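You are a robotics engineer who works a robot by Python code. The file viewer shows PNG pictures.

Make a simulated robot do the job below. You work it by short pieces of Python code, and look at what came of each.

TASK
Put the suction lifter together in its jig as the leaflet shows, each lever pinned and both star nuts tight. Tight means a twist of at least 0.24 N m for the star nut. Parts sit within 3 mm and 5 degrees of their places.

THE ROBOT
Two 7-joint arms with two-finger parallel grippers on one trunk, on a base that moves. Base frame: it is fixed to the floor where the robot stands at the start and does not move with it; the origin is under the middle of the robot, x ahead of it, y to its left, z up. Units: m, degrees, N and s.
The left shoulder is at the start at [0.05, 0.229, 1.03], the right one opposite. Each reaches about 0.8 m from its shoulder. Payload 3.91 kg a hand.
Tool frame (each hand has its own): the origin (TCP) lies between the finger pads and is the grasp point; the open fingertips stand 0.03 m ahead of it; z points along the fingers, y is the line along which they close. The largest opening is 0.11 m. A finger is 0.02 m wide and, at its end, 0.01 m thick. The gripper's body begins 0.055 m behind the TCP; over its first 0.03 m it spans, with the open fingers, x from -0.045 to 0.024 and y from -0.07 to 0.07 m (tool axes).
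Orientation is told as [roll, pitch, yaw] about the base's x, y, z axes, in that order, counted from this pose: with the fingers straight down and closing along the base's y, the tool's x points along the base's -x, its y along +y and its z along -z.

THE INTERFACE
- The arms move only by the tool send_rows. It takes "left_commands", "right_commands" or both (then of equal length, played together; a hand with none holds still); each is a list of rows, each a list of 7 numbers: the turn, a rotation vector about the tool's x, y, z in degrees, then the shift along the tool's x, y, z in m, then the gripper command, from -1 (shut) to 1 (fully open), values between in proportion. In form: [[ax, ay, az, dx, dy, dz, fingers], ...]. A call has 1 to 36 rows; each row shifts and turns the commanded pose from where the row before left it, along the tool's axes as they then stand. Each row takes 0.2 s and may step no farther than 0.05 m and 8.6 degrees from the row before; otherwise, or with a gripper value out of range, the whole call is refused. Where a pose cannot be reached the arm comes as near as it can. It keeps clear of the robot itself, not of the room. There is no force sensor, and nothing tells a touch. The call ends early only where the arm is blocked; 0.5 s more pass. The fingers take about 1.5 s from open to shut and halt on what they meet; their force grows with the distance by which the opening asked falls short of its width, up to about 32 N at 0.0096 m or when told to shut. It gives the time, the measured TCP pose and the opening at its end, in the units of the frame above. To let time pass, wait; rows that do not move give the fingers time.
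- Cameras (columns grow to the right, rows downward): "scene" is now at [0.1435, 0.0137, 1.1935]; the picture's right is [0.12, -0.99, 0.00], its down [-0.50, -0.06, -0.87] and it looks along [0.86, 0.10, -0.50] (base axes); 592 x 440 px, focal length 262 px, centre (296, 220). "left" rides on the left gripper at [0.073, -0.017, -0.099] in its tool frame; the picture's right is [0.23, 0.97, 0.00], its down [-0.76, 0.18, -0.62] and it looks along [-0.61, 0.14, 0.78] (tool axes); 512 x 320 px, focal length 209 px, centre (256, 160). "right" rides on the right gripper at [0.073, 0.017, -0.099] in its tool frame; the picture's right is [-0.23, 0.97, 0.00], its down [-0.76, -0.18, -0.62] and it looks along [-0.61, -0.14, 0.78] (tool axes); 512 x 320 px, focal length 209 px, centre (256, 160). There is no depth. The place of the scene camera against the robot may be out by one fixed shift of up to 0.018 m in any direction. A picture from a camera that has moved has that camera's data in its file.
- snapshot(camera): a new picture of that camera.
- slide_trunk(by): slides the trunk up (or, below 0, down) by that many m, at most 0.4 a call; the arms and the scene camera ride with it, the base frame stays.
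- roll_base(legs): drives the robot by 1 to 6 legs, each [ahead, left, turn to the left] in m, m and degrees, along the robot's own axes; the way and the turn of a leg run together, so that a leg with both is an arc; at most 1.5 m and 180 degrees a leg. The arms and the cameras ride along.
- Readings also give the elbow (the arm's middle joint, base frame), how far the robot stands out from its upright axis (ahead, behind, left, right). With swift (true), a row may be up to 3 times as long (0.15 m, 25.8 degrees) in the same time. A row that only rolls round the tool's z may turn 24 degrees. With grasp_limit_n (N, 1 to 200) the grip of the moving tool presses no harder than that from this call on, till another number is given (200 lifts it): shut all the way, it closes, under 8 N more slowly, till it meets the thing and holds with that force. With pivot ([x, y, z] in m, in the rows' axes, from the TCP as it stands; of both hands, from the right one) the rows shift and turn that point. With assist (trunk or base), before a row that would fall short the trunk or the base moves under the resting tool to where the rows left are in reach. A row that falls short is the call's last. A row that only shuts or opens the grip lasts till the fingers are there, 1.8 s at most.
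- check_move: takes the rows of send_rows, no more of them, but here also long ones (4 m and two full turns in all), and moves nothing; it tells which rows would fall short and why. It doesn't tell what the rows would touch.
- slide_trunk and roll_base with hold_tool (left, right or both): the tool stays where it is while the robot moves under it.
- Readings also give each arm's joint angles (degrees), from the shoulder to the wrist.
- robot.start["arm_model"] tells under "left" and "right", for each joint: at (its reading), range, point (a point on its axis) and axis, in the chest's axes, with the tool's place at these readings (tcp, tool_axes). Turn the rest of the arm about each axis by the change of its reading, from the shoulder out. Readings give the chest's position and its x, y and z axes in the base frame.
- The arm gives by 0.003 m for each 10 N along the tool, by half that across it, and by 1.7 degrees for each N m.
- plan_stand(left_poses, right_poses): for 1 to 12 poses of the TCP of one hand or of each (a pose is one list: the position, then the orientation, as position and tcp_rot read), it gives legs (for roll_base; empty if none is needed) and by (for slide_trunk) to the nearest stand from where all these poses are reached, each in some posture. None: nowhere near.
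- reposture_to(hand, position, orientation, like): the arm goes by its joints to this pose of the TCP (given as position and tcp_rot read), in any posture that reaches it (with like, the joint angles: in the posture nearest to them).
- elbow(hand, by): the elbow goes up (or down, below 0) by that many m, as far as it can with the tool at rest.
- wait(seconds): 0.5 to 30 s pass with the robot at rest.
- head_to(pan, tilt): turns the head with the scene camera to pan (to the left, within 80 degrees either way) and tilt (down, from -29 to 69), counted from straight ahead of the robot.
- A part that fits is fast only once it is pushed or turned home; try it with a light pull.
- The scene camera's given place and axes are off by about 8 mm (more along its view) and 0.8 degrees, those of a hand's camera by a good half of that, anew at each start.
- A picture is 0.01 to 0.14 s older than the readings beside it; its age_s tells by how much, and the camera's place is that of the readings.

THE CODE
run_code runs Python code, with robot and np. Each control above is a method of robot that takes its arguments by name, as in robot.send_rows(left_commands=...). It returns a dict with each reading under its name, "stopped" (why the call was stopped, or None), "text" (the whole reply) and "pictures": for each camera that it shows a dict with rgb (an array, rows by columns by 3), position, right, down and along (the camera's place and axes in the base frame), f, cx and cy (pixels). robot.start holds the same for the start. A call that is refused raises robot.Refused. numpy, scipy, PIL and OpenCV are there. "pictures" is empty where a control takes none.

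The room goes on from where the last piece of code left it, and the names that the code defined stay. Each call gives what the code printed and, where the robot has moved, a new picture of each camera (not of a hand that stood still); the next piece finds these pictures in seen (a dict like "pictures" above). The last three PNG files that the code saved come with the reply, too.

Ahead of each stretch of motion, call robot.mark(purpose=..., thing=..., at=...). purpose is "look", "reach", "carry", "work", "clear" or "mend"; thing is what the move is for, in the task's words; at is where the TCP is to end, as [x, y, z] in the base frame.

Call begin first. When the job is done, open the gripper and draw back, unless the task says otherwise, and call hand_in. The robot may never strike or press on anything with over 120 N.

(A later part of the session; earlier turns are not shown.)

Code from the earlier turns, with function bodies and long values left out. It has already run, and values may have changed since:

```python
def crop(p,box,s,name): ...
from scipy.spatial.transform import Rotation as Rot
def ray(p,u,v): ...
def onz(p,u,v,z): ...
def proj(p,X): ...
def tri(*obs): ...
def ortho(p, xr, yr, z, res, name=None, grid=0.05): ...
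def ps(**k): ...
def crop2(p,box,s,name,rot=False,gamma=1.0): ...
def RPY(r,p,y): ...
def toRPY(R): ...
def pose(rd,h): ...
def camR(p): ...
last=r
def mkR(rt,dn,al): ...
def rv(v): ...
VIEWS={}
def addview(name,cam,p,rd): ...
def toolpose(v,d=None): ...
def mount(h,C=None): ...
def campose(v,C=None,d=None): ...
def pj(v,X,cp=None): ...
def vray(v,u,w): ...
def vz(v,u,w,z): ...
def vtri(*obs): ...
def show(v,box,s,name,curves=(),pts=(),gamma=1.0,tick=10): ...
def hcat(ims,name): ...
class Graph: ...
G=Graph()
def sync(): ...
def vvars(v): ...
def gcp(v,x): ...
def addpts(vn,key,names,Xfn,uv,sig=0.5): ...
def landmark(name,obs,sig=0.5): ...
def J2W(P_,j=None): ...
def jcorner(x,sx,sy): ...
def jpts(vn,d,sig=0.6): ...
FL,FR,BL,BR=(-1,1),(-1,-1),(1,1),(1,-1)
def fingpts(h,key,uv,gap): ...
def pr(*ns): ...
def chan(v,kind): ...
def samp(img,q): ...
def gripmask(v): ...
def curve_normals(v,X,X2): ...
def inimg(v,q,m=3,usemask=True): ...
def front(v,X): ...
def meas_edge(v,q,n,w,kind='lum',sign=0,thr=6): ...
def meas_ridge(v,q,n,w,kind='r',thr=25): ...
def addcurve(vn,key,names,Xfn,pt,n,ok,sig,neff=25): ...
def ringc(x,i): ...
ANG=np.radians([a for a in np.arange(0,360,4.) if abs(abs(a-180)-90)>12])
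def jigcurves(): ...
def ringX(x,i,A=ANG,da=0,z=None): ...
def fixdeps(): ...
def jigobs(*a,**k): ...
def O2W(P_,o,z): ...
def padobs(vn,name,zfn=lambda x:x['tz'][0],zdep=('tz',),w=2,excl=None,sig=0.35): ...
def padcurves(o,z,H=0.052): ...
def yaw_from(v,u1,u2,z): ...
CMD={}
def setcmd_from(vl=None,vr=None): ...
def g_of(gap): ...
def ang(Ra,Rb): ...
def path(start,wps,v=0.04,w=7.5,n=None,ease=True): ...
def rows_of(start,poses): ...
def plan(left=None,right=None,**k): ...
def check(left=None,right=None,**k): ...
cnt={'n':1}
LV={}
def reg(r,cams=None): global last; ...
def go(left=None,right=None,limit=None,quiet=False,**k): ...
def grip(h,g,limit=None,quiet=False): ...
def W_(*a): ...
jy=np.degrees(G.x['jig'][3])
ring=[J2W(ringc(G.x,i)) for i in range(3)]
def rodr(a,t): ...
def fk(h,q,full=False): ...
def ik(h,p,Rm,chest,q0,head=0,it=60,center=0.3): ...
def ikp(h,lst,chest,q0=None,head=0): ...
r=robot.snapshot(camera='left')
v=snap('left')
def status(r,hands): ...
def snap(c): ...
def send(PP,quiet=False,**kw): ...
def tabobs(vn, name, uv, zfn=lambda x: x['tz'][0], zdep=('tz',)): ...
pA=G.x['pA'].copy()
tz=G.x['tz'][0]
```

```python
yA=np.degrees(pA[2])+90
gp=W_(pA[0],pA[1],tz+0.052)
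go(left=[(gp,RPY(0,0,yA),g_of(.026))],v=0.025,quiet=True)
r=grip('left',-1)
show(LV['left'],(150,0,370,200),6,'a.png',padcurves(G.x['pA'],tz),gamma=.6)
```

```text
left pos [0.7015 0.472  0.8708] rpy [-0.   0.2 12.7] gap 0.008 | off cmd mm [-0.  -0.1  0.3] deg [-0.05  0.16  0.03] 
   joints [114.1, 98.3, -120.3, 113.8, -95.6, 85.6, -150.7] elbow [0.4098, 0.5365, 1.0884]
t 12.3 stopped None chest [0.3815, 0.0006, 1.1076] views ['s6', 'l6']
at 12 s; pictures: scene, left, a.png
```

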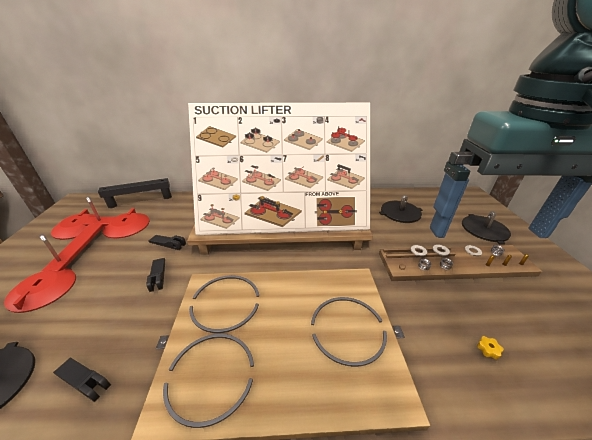

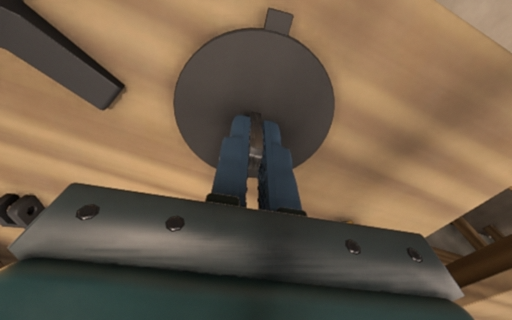

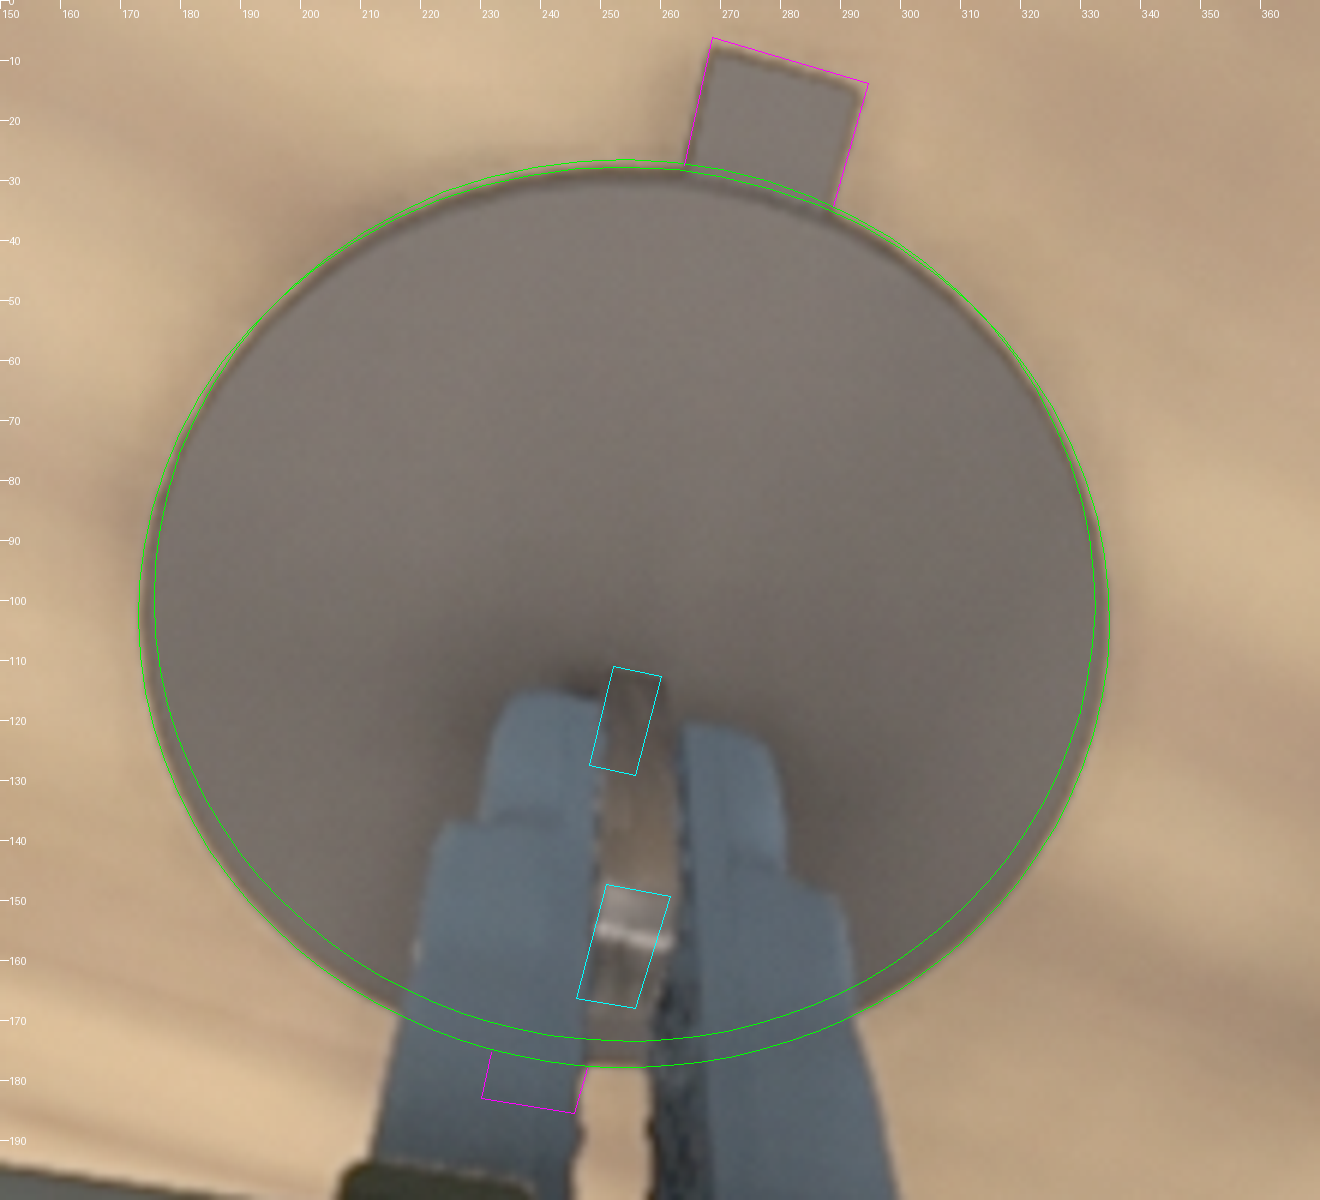

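```python
padobs('l6','pA',w=2,excl=lambda q:(q[:,1]>150)&(abs(q[:,0]-255)<45))
G.solve();pr('left','tz','padd','pA','jig')
def held(h,pos,Rw,v=None):
    """pose of a held thing in the tool frame"""
    t,Rt=toolpose(v or LV[h]);return Rt.T@(np.array(pos)-t),Rt.T@Rw
def toolfor(H,pos,Rw):
    Rt=Rw@H[1].T;return np.array(pos)-Rt@H[0],Rt
def Rz(d): return rv([0,0,np.radians(d)])
def upd():
    global ring,jy,tz,jz
    ring=[J2W(ringc(G.x,i)) for i in range(3)];jy=np.degrees(G.x['jig'][3]);tz=G.x['tz'][0];jz=G.x['jig'][2]
upd()
HA=held('left',[*G.x['pA'][:2],tz],rv([0,0,G.x['pA'][2]]));print(HA)
p,Rt=toolfor(HA,ring[0]+[0,0,.016],Rz(jy));print(p,toRPY(Rt))
c=CMD['left']
wp=[(c[0]+[0,-.004,.04],None,None,.025),(c[0]+[0,-.08,.065],RPY(0,0,30),None),(p+[0,.04,.03],RPY(0,0,88),None),(p,Rt,None,.02)]
check(left=wp)
robot.mark(purpose='carry',thing='first suction pad',at=list(p-[0,0,.016]))
r=go(left=wp)
```

```text
left [-0.0006  0.0016  0.0046  0.0005 -0.0005  0.0007] +- [0.0005 0.0003 0.0009 0.0015 0.0013 0.0011]
tz [0.8183] +- [0.001]
padd [0.0588 0.006  0.0075 0.0101] +- [0.0002 0.0003 0.0002 0.0002]
pA [ 0.7019  0.4722 -1.3493] +- [0.0006 0.0004 0.0037]
jig [0.7817 0.0236 0.8344 0.0487] +- [0.0007 0.0003 0.001  0.0009]
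(array([-0.0008,  0.0002,  0.0527]), array([[ 0.0007, -1.    ,  0.0028],
       [-1.    , -0.0007, -0.0003],
       [ 0.0003, -0.0028, -1.    ]]))
[0.7094 0.1294 0.9032] [-0.0162  0.1629 92.8327]
16 rows: every row is in reach
left pos [0.7089 0.1291 0.904 ] rpy [ 0.1  0.3 92.9] gap 0.008 | off cmd mm [-0.5 -0.3  0.8] deg [-0.18  0.09  0.1 ] 
   joints [110.1, 39.8, -114.5, 129.7, -84.9, 71.3, -1.4] elbow [0.6689, 0.4132, 1.1885]
t 16.0 stopped None chest [0.3819, -0.0005, 1.1098] views ['s7', 'l7']
at 16 s; pictures: scene, left
```

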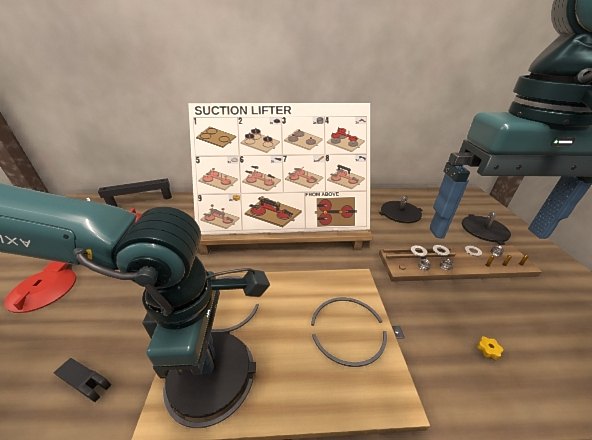

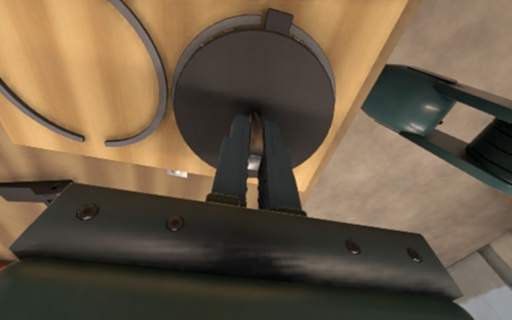

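```python
v=LV['left']
for it in range(2):
    jigobs('l7',rings=(1,),edges=(3,),w=2.5 if it==0 else 1.5,excl=lambda q:(np.linalg.norm(q-[254,102],axis=1)<88))
    G.solve()
G.report('l7');pr('left','jig','jigd','jige','v_l7');upd()
t,Rt=toolpose(v);c=t+Rt@HA[0];Rw=Rt@HA[1]
print('pad',c,'ring',ring[0],'diff',(c-ring[0])*1000,np.degrees(Rot.from_matrix(Rw).as_rotvec()),jy)
show(v,(60,0,400,200),4.5,'a.png',jigcurves()+padcurves([c[0],c[1],np.arctan2(Rw[1,0],Rw[0,0])],c[2]),gamma=.7)
```

```text
('l7', 'ring1') 31 rms 1.36 med -0.25
('l7', 'edge3') 17 rms 0.83 med 0.72
left [-0.0008  0.0019  0.0041  0.0034 -0.0014  0.001 ] +- [0.0004 0.0003 0.0007 0.0013 0.0012 0.001 ]
jig [0.7809 0.0236 0.8348 0.0486] +- [0.0004 0.0003 0.0008 0.0009]
jigd [ 0.1447  0.1946  0.0671  0.1097 -0.1152  0.0625] +- [0.0001 0.0001 0.0001 0.0001 0.0001 0.0001]
jige [0.0026 0.0001] +- [0.0001 0.0001]
v_l7 [ 0.0001 -0.0001  0.0001 -0.0014 -0.0012 -0.0006] +- [0.0003 0.0003 0.0003 0.0011 0.0011 0.0011]
pad [0.7088 0.1295 0.8514] ring [0.7085 0.1299 0.8348] diff [ 0.278  -0.4716 16.5748] [-0.2534  0.0253  2.8537] 2.785215976740597
at 16 s; pictures: a.png
```

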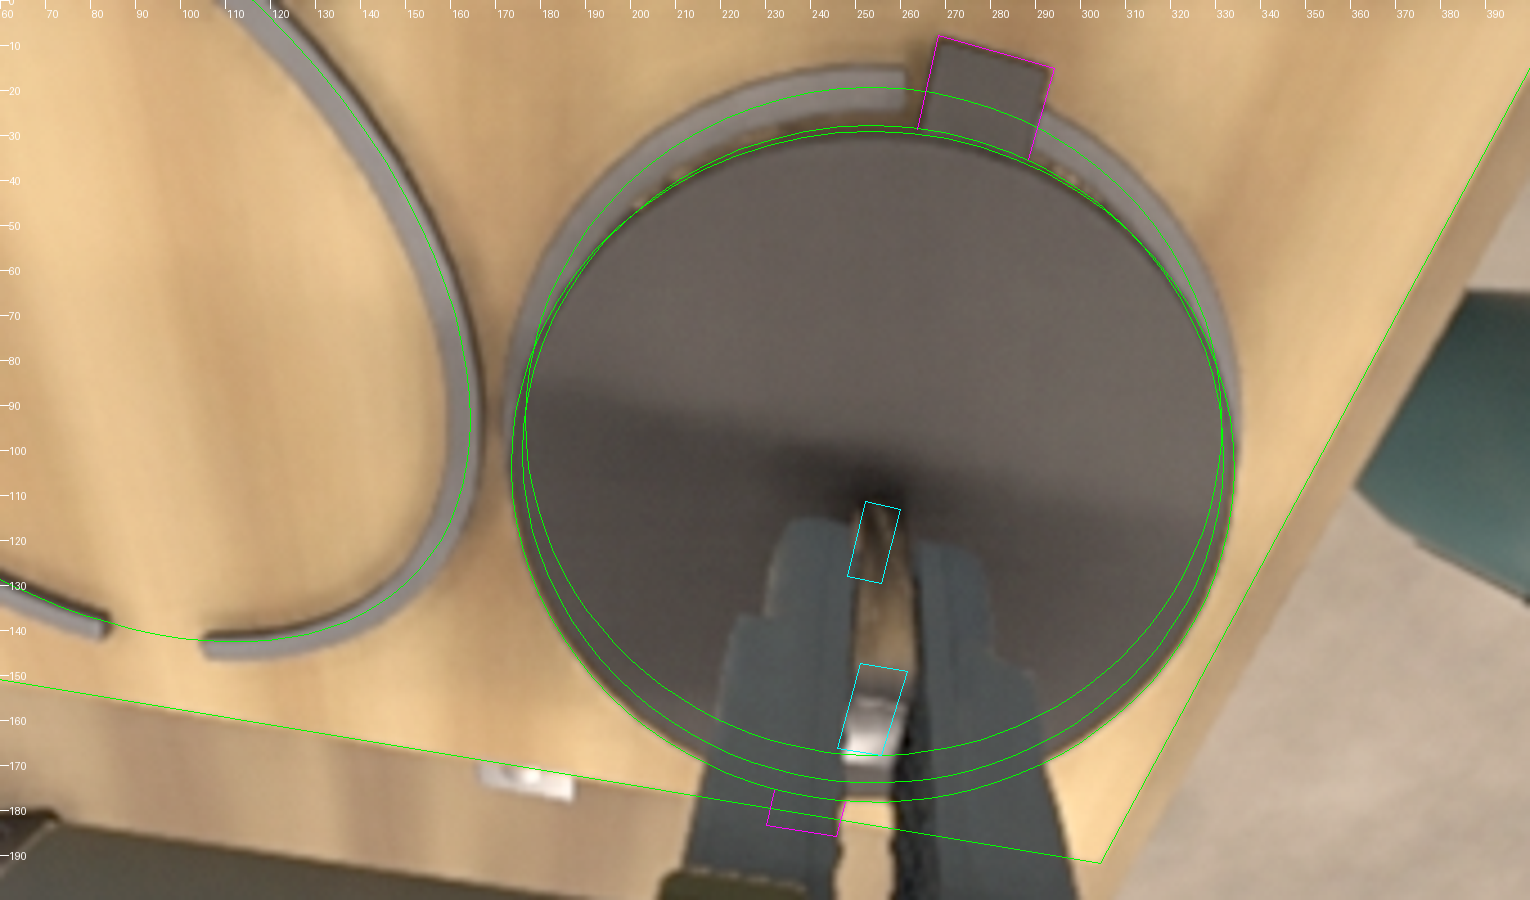

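```python
G.var('ringd',[.060,.065,.004,0.0],[.002,.002,.002,.3])  # r_in, r_out, height, edge bias px
def ringobs(vn,i,w=1.5,excl=None,sides=(0,1)):
    v=VIEWS[vn];t,_=campose(v);A=ANG
    rad=J2W(np.stack([np.cos(A),np.sin(A),A*0],1))-G.x['jig'][:3];c=J2W(ringc(G.x,i))
    for sd in sides:
        sgn=1 if sd else -1
        top=(((t-c)[None]-rad*G.x['ringd'][sd])*rad*sgn).sum(1)<0
        fn=lambda x,da=0,sd=sd,top=top,dr=0:J2W(ringc(x,i)+np.stack([(x['ringd'][sd]+dr)*np.cos(A+da),(x['ringd'][sd]+dr)*np.sin(A+da),top*x['ringd'][2]],1),x['jig'])
        X=fn(G.x);q,n=curve_normals(v,X,fn(G.x,.01));n=n*np.sign(((pj(v,fn(G.x,dr=sgn*.001))-q)*n).sum(1))[:,None]
        pt,ok=meas_edge(v,q,n,w,'rb',1,9);ok&=inimg(v,q,4)&front(v,X)
        if sd and i==0: ok&=np.cos(A)<0.93
        if sd and i==1: ok&=np.cos(A)>-0.93
        if excl: ok&=~excl(q)
        addcurve(vn,'sil%d%d'%(i,sd),['jig','jigd','ringd'],fn,pt,n,ok,0.3,20)
    G.F.pop((vn,'ring%d'%i),None)
ex7=lambda q:(np.linalg.norm((q-[254,103])/[82,77],axis=1)<1.03)|(abs(q[:,0]-278)<20)&(q[:,1]<40)
for it in range(2):
    ringobs('l7',1,2,ex7);ringobs('l7',0,2,ex7,(1,))
    for vn in('s1','s2','r1','l1'):
        for i in range(3):
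            if (vn,'ring%d'%i) in G.F or (vn,'sil%d1'%i) in G.F: ringobs(vn,i)
    G.solve()
G.report('sil');G.report('l7');pr('left','right','jig','jigd','ringd','v_l7','tz');upd()
def jigcurves():
    A=np.linspace(0,2*np.pi,120);C=[]
    for i in range(3):
        for r_ in G.x['ringd'][:2]: C.append((J2W(ringc(G.x,i)+np.stack([r_*np.cos(A),r_*np.sin(A),A*0+G.x['ringd'][2]],1)),4))
    return C+[(np.array([jcorner(G.x,*k) for k in(FL,FR,BR,BL,FL)]),4)]
t,Rt=toolpose(v);c=t+Rt@HA[0];Rw=Rt@HA[1]
print('pad',c,'ring',ring[0],'diff',(c-ring[0])*1000,np.degrees(Rot.from_matrix(Rw).as_rotvec()),jy)
show(v,(60,0,400,200),4.5,'a.png',jigcurves(),gamma=.7)
```

```text
('l7', 'sil10') 48 rms 0.55 med 0.30
('l7', 'sil11') 34 rms 0.51 med -0.08
('l7', 'sil01') 25 rms 0.38 med -0.05
('s1', 'sil00') 78 rms 0.32 med -0.03
('s1', 'sil01') 67 rms 0.28 med 0.06
('s1', 'sil10') 78 rms 0.25 med 0.12
('s1', 'sil11') 67 rms 0.28 med 0.09
('s1', 'sil20') 78 rms 0.26 med 0.06
('s1', 'sil21') 78 rms 0.32 med 0.08
('s2', 'sil00') 78 rms 0.31 med -0.09
('s2', 'sil01') 67 rms 0.22 med 0.05
('s2', 'sil10') 78 rms 0.23 med 0.01
('s2', 'sil11') 67 rms 0.24 med -0.00
('s2', 'sil20') 78 rms 0.28 med -0.05
('s2', 'sil21') 78 rms 0.25 med 0.05
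('r1', 'sil10') 48 rms 0.50 med 0.39
('r1', 'sil11') 42 rms 0.55 med 0.31
('r1', 'sil20') 65 rms 0.41 med -0.06
('r1', 'sil21') 61 rms 0.23 med 0.20
('l1', 'sil10') 36 rms 0.44 med -0.06
('l1', 'sil11') 36 rms 0.59 med -0.47
('l7', 'edge3') 17 rms 0.63 med -0.42
('l7', 'sil10') 48 rms 0.55 med 0.30
('l7', 'sil11') 34 rms 0.51 med -0.08
('l7', 'sil01') 25 rms 0.38 med -0.05
left [ 0.0001  0.0015  0.0041 -0.0018 -0.0003 -0.0008] +- [0.0004 0.0002 0.0007 0.0012 0.0011 0.001 ]
right [-0.001   0.0059 -0.0016 -0.0132 -0.0062 -0.0021] +- [0.0004 0.0003 0.0007 0.0017 0.0013 0.0011]
jig [0.7819 0.0232 0.8362 0.0505] +- [0.0003 0.0003 0.0007 0.0009]
jigd [ 0.1452  0.1945  0.0672  0.1103 -0.1152  0.0626] +- [0.0001 0.0001 0.0001 0.0001 0.0001 0.0001]
ringd [0.0603 0.0652 0.0045 0.    ] +- [0.0001 0.0001 0.0001 0.3   ]
v_l7 [ 0.0003  0.     -0.0004  0.0002 -0.0001 -0.0012] +- [0.0003 0.0003 0.0003 0.0011 0.001  0.0009]
tz [0.8195] +- [0.0008]
pad [0.709  0.1297 0.8508] ring [0.7092 0.13   0.8362] diff [-0.2194 -0.3115 14.6625] [-0.1642  0.0881  2.8207] 2.8944307069921313
at 16 s; pictures: a.png
```

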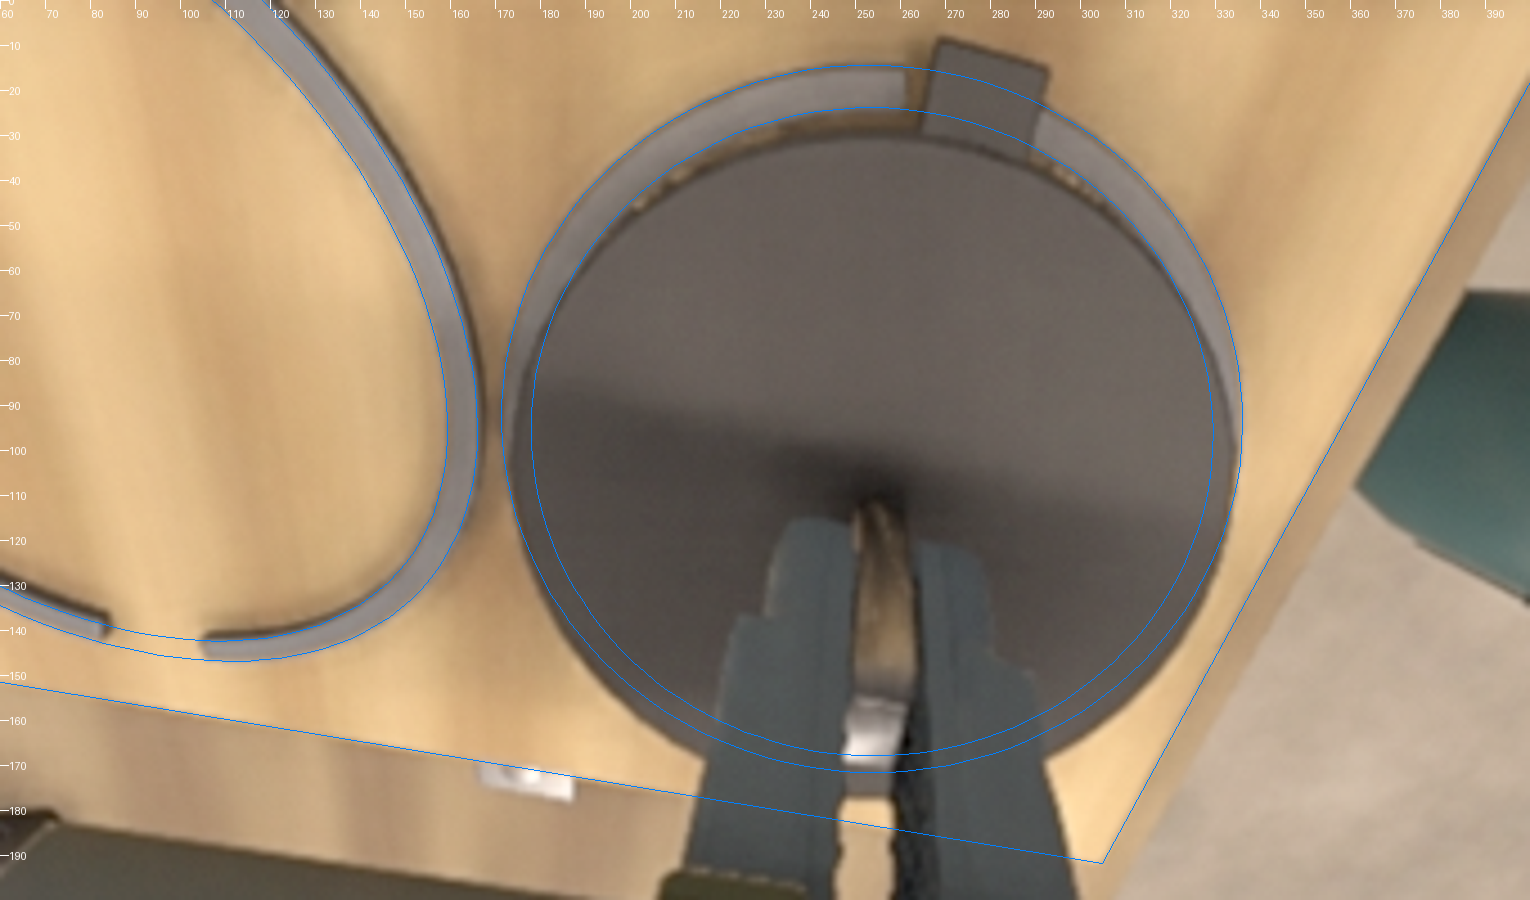

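```python
c=CMD['left']
r=go(left=[(W_(c[0][0]+.0002,c[0][1]+.0003,0.8868),None,None,.008)])
show(LV['left'],(130,0,380,200),5.5,'a.png',jigcurves(),gamma=.7)
```

```text
left pos [0.7093 0.128  0.8886] rpy [-0.1  0.1 92.8] gap 0.008 | off cmd mm [-0.3 -1.7  1.8] deg [ 0.05 -0.03 -0.05] 
   joints [108.2, 39.0, -115.7, 129.4, -87.6, 70.2, -0.5] elbow [0.6701, 0.4099, 1.1787]
t 17.1 stopped None chest [0.3816, -0.0006, 1.1099] views ['s8', 'l8']
at 17 s; pictures: scene, left, a.png
```

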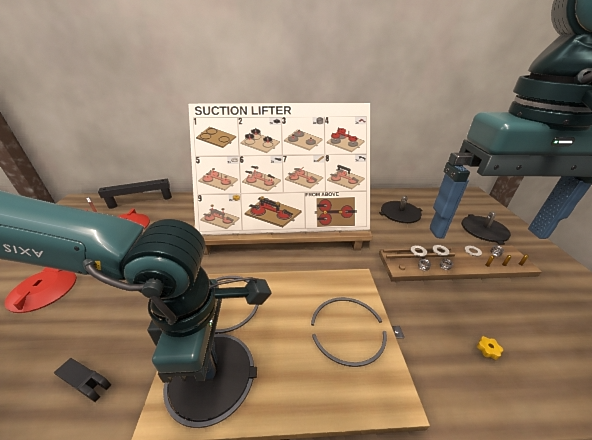

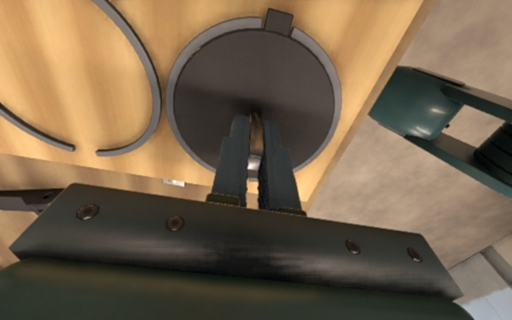

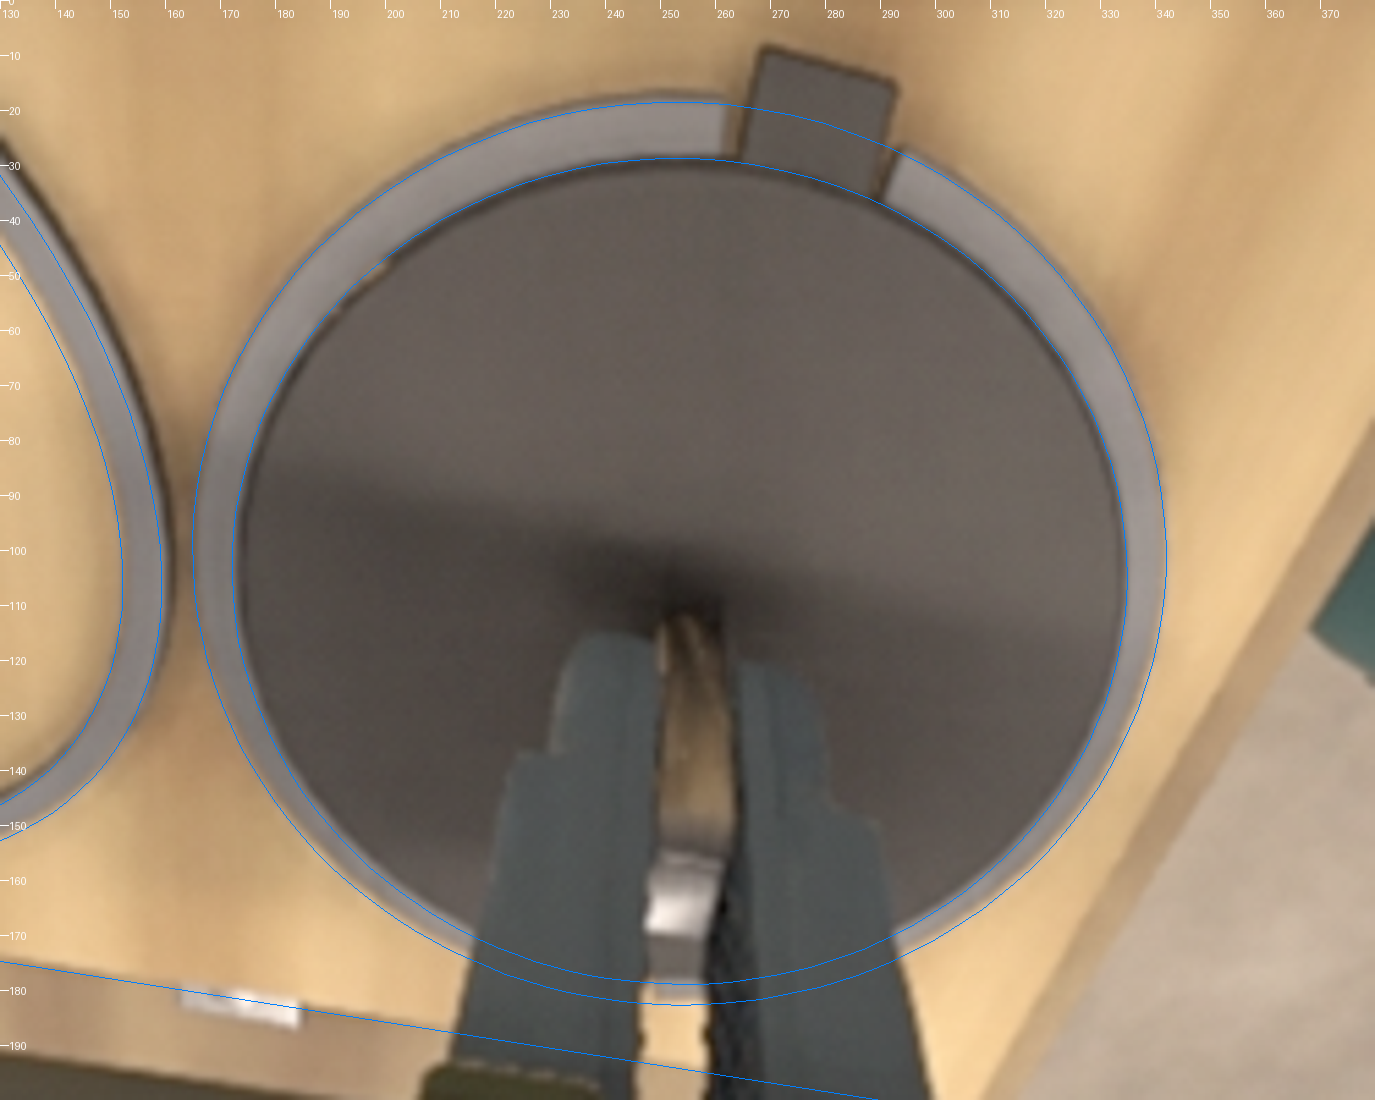

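```python
def loosen(vn,p=.0007):
    vvars(VIEWS[vn]);G.pr['v_'+vn][1][:3]=p
ex8=lambda q:(np.linalg.norm((q-[254,103])/[82,77],axis=1)<1.03)|(abs(q[:,0]-278)<20)&(q[:,1]<40)|(abs(q[:,0]-254)<45)&(q[:,1]>150)
for n in('l4','l6','l7','l8','l0','l1','r0','r1'): loosen(n,.0006)
for it in range(2):
    ringobs('l8',1,2.5,ex8);ringobs('l8',0,2.5,ex8,(1,));jigobs('l8',rings=(),edges=(3,),excl=ex8)
    G.solve()
G.report('l8');pr('left','jig','tz','v_l8');upd()
HA=held('left',[*G.x['pA'][:2],tz],rv([0,0,G.x['pA'][2]]),VIEWS['l6'])
for n in('l7','l8'):
    t,Rt=toolpose(VIEWS[n]);c=t+Rt@HA[0];print(t,'pad-ring',(c-ring[0])*1000)
print(CMD['left'][0])
```

```text
('l8', 'sil10') 44 rms 0.57 med 0.28
('l8', 'sil11') 31 rms 0.61 med -0.03
('l8', 'sil01') 53 rms 0.29 med -0.04
('l8', 'edge3') 17 rms 0.59 med -0.64
left [ 0.0001  0.0015  0.0042 -0.0019 -0.0007 -0.0009] +- [0.0004 0.0002 0.0007 0.0011 0.001  0.001 ]
jig [0.7821 0.0231 0.8358 0.0505] +- [0.0004 0.0003 0.0008 0.001 ]
tz [0.8193] +- [0.0008]
v_l8 [ 0.0001  0.0004  0.0005  0.0004 -0.0001 -0.0005] +- [0.0004 0.0003 0.0003 0.001  0.0009 0.0008]
[0.7094 0.129  0.9033] pad-ring [-0.0102 -0.9319 15.391 ]
[0.7094 0.1284 0.8891] pad-ring [ 0.081 -1.285  1.171]
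[0.7096 0.1297 0.8868]
at 17 s; pictures: none, as the robot has not moved
```

```python
r=go(left=[(W_(0.7096,0.1308,0.8874),None,None,.008)])
n=LV['left']['name'];loosen(n,.0006)
for it in range(2):
    ringobs(n,1,2.5,ex8);ringobs(n,0,2.5,ex8,(1,));jigobs(n,rings=(),edges=(3,),excl=ex8)
    G.solve()
upd();t,Rt=toolpose(VIEWS[n]);c=t+Rt@HA[0];print(t,'pad-ring',(c-ring[0])*1000)
show(LV['left'],(130,0,380,200),5.5,'a.png',gamma=.7)
```

```text
left pos [0.7093 0.128  0.8886] rpy [-0.   0.1 92.8] gap 0.008 | off cmd mm [-0.3 -2.8  1.2] deg [ 0.04 -0.03 -0.05] 
   joints [108.2, 39.1, -115.7, 129.4, -87.6, 70.3, -0.5] elbow [0.6701, 0.4099, 1.1787]
t 17.7 stopped None chest [0.3817, -0.0008, 1.1097] views ['s9', 'l9']
[0.7094 0.1283 0.889 ] pad-ring [ 0.0623 -1.3365  1.1647]
at 18 s; pictures: scene, a.png
```

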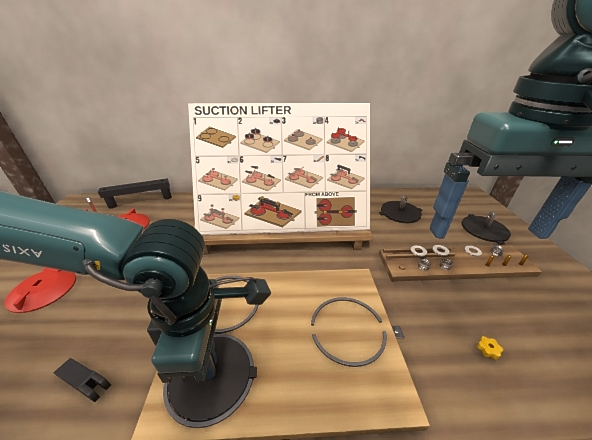

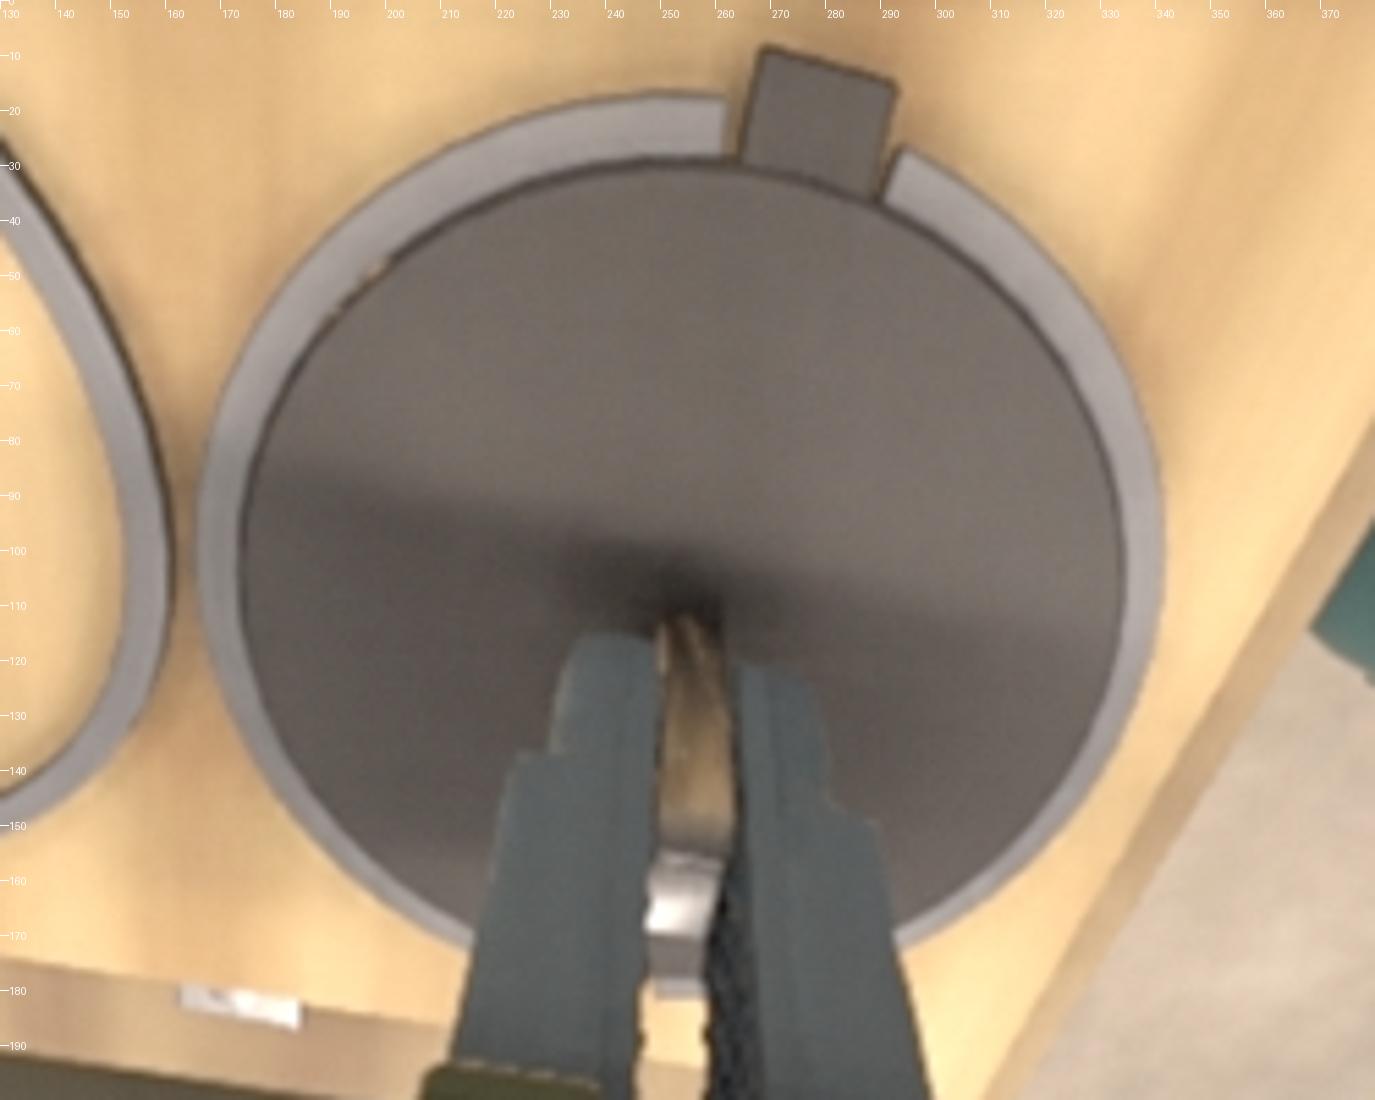

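```python
r=go(left=[(W_(0.7096,0.1303,0.8897),None,None,.008)])
n=LV['left']['name'];loosen(n,.0006)
G.F={k:f for k,f in G.F.items() if k[0]!='l9'}
for it in range(2):
    ringobs(n,1,2.5,ex8);ringobs(n,0,2.5,ex8,(1,));jigobs(n,rings=(),edges=(3,),excl=ex8)
    G.solve()
upd();t,Rt=toolpose(VIEWS[n]);c=t+Rt@HA[0];print(t,'pad-ring',(c-ring[0])*1000)
show(LV['left'],(130,0,380,200),5.5,'a.png',gamma=.7)
```

```text
left pos [0.7085 0.13   0.8894] rpy [ 0.1  0.3 92.9] gap 0.008 | off cmd mm [-1.1 -0.3 -0.3] deg [-0.13  0.14  0.02] 
   joints [108.3, 39.4, -115.7, 129.5, -87.5, 70.3, -0.7] elbow [0.6712, 0.4117, 1.1775]
t 18.2 stopped None chest [0.382, -0.0004, 1.1097] views ['s10', 'l10']
[0.7092 0.1299 0.8894] pad-ring [-0.0245  0.1967  1.117 ]
at 18 s; pictures: scene, a.png
```

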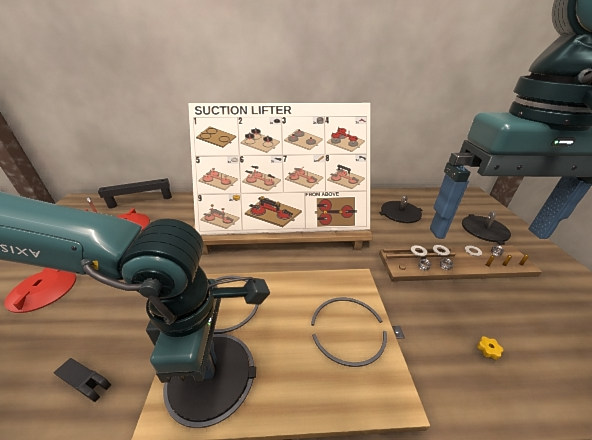

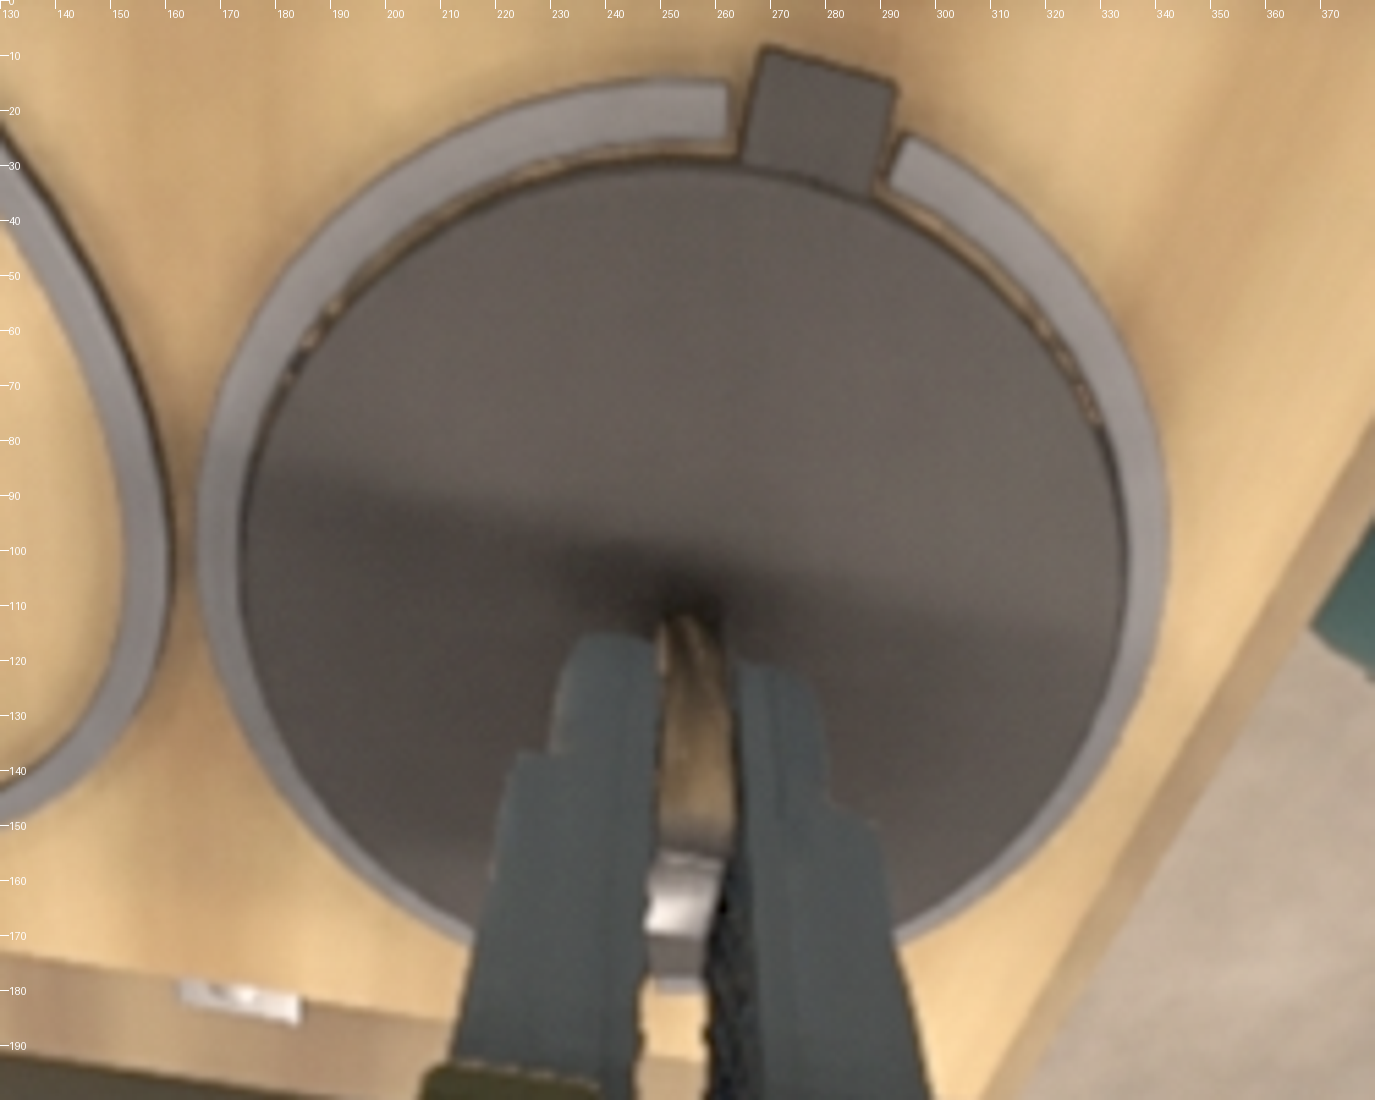

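```python
G.add('jigthick',['jig','tz'],lambda x:np.array([(x['jig'][2]-x['tz'][0]-0.018)/0.0003]));G.solve();upd();print(tz,jz)
robot.mark(purpose='clear',thing='first suction pad',at=[0.84,0.40,1.03])
grip('left',g_of(.03),quiet=True)
c=CMD['left']
r=go(left=[(c[0]+[0,0,.05],None,g_of(.04),.03),(W_(0.76,0.24,1.0),None,g_of(.06)),(W_(0.84,0.40,1.03),RPY(0,0,100),g_of(.075))])
ps(right_poses=[[1.05,-0.3,0.88,0,0,180]]);ps(right_poses=[[1.09,-0.3,0.88,0,0,180]]);ps(right_poses=[[1.192,-0.324,0.87,0,35,188]])
show('l7',(330,30,512,220),6,'a.png',gamma=.6)
```

```text
0.8192096255097612 0.8362651097022733
left pos [0.8379 0.3996 1.0307] rpy [ -0.1  -0.1 100.3] gap 0.0754 | off cmd mm [-2.1 -0.4  0.7] deg [ 0.11 -0.09  0.27] 
   joints [120.4, 65.5, -110.6, 91.3, -77.7, 97.1, -55.6] elbow [0.5614, 0.506, 1.1791]
t 22.4 stopped None chest [0.3815, -0.0001, 1.1117] views ['s12', 'l12']
legs: [[0.075, -0.075, 0.0], [0.0, 0.0, 15.0]]
by: 0.0
legs: [[0.075, -0.075, 0.0], [0.0, 0.0, 15.0]]
by: 0.0
legs: [[0.075, -0.075, 0.0], [0.0, 0.0, 15.0]]
by: -0.1
at 22 s; pictures: scene, left, a.png
```

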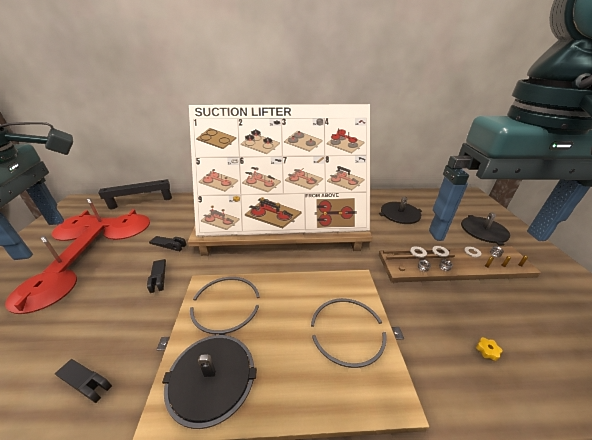

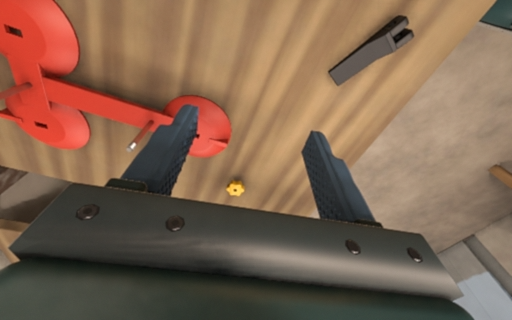

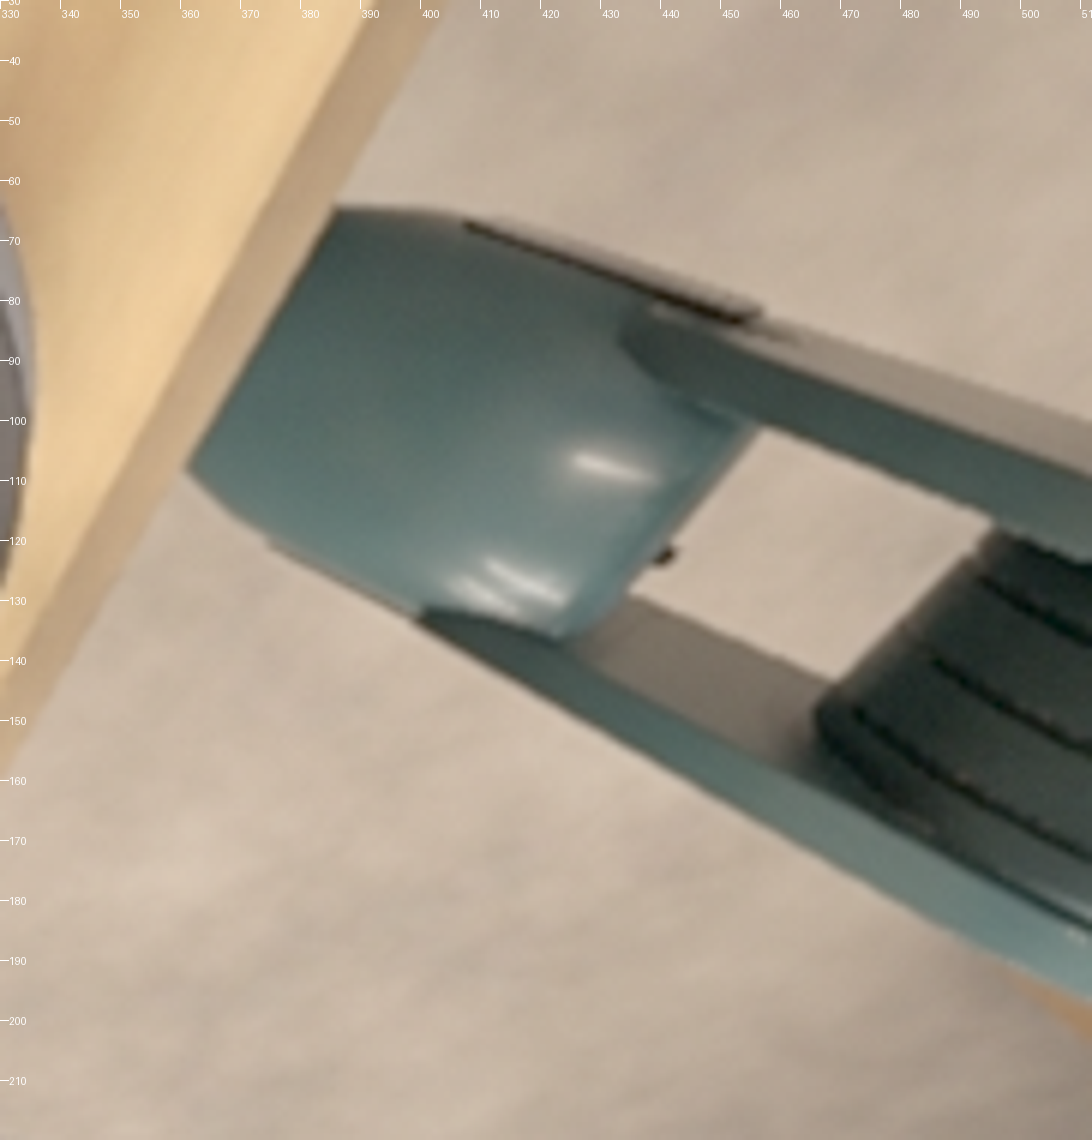

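```python
def TL(yaw,tilt=0,az=0):
    """tool yawed, then leant so that the fingers point toward azimuth az"""
    a=np.radians(az);return rv(np.radians(tilt)*np.array([np.sin(a),-np.cos(a),0]))@RPY(0,0,yaw)
print(TL(0,30,0)[:,2])
def rebase(r):
    reg(r)
    for c in('left','right','scene'): snap(c)
    for h in('left','right'):
        t,Rm=toolpose(LV[h]);CMD[h][0]=t.copy();CMD[h][1]=Rm.copy()
    status(r,['left','right']);print(r['robot x, y, heading'])
robot.mark(purpose='reach',thing='second suction pad',at=[1.185,-0.325,0.872])
r=robot.roll_base(legs=[[0.07,-0.04,0]]);rebase(r)
pB=G.x['pB'];yB=np.degrees(pB[2])-180
RB=TL(yB,35,yB+180);gB=W_(pB[0],pB[1],tz+.04)-RB[:,2]*.015
print(gB,toRPY(RB))
wp=[(W_(0.98,-0.31,1.04),TL(-90,15,0),g_of(.08)),(gB-RB[:,2]*.065,RB,g_of(.05))]
check(right=wp+[(gB,None,None)])
```

```text
[ 0.5    0.    -0.866]
left pos [0.9092 0.3592 1.0304] rpy [ -0.   -0.1 100.1] gap 0.0754 | off cmd mm [0. 0. 0.] deg [0. 0. 0.] 
   joints [120.4, 65.5, -110.6, 91.3, -77.7, 97.1, -55.7] elbow [0.6294, 0.4655, 1.1793]
right pos [ 0.8335 -0.2653  1.0985] rpy [-0.1  0.   0.1] gap 0.1102 | off cmd mm [0. 0. 0.] deg [0. 0. 0.] 
   joints [116.0, 54.0, -87.2, 111.5, -66.4, 106.0, -118.8] elbow [0.6795, -0.5097, 1.1983]
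t 23.8 stopped None chest [0.451, -0.0404, 1.111] views ['s13', 'l13', 'r13']
[0.4503, -0.0393, 0.3]
[ 1.187  -0.3263  0.8715] [  -0.       35.     -171.6867]
27 rows: every row is in reach
at 24 s; pictures: scene, right, left
```

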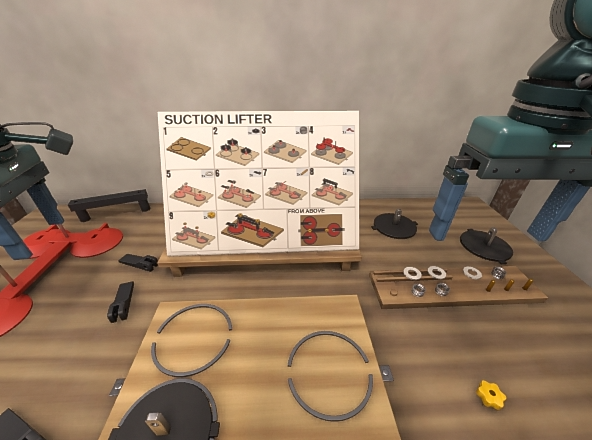

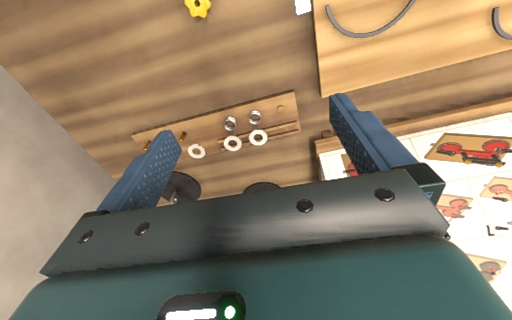

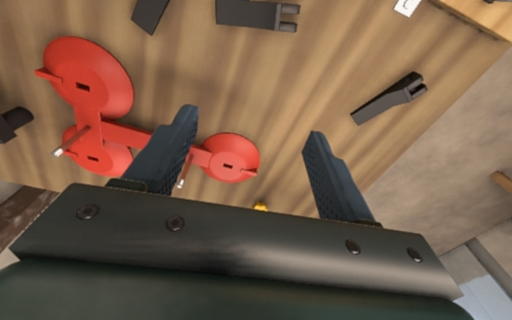

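```python
def addjig(vn,rings=(0,1,2),edges=(0,1,2,3),excl=None,sides=(0,1),solve=True):
    if VIEWS[vn]['cam']!='scene': loosen(vn,.0006)
    for it in range(2):
        for i in rings: ringobs(vn,i,2.5 if it==0 else 1.5,excl,sides)
        jigobs(vn,rings=(),edges=edges,w=2 if it==0 else 1.3,excl=excl)
        if solve: G.solve(free=['v_'+vn] if it==0 else None)
    upd()
addjig('s13',(1,2),(1,2,3),lambda q:(q[:,0]<225)&(q[:,1]>378));addjig('r13',(1,2),(1,2))
for n in('pB','pC'): padobs('s13',n)
G.solve();pr('right','jig','pB','pC','tz')
for nm,a,b,c in(('TR',(385.2,88),(376,64.3),(359.3,110.3)),('BR',(382,175),(376,203),(359,250)),('TL',(265.3,86.5),(180.5,63.5),(157.8,111.5)),('BL',(262,171.5),(188,206),(167,254.5))):
    print(nm,vtri(('s0',*a),('s1',*b),('s13',*c)))
crop2(VIEWS['s13'],(150,105,370,260),6.5,'a.png')
crop2(VIEWS['r13'],(400,115,512,300),6,'b.png',True)
```

```text
right [-0.0007  0.0057 -0.0015 -0.0149 -0.005  -0.0025] +- [0.0004 0.0003 0.0007 0.0016 0.0012 0.001 ]
jig [0.7819 0.023  0.8362 0.0513] +- [0.0003 0.0003 0.0007 0.0008]
pB [ 1.1961 -0.3252  0.1451] +- [0.001  0.0007 0.2   ]
pC [ 1.1116 -0.5363 -1.5065] +- [0.0011 0.0009 0.2   ]
tz [0.8191] +- [0.0008]
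TR (array([ 1.1892, -0.1746,  1.1346]), [0.0008, 0.0005, 0.0007])
BR (array([ 1.0289, -0.1812,  0.8739]), [0.0006, 0.0008, 0.0005])
TL (array([1.1565, 0.2461, 1.1349]), [0.0011, 0.0005, 0.0006])
BL (array([1.0113, 0.24  , 0.8727]), [0.0019, 0.0007, 0.0007])
at 24 s; pictures: a.png, b.png
```

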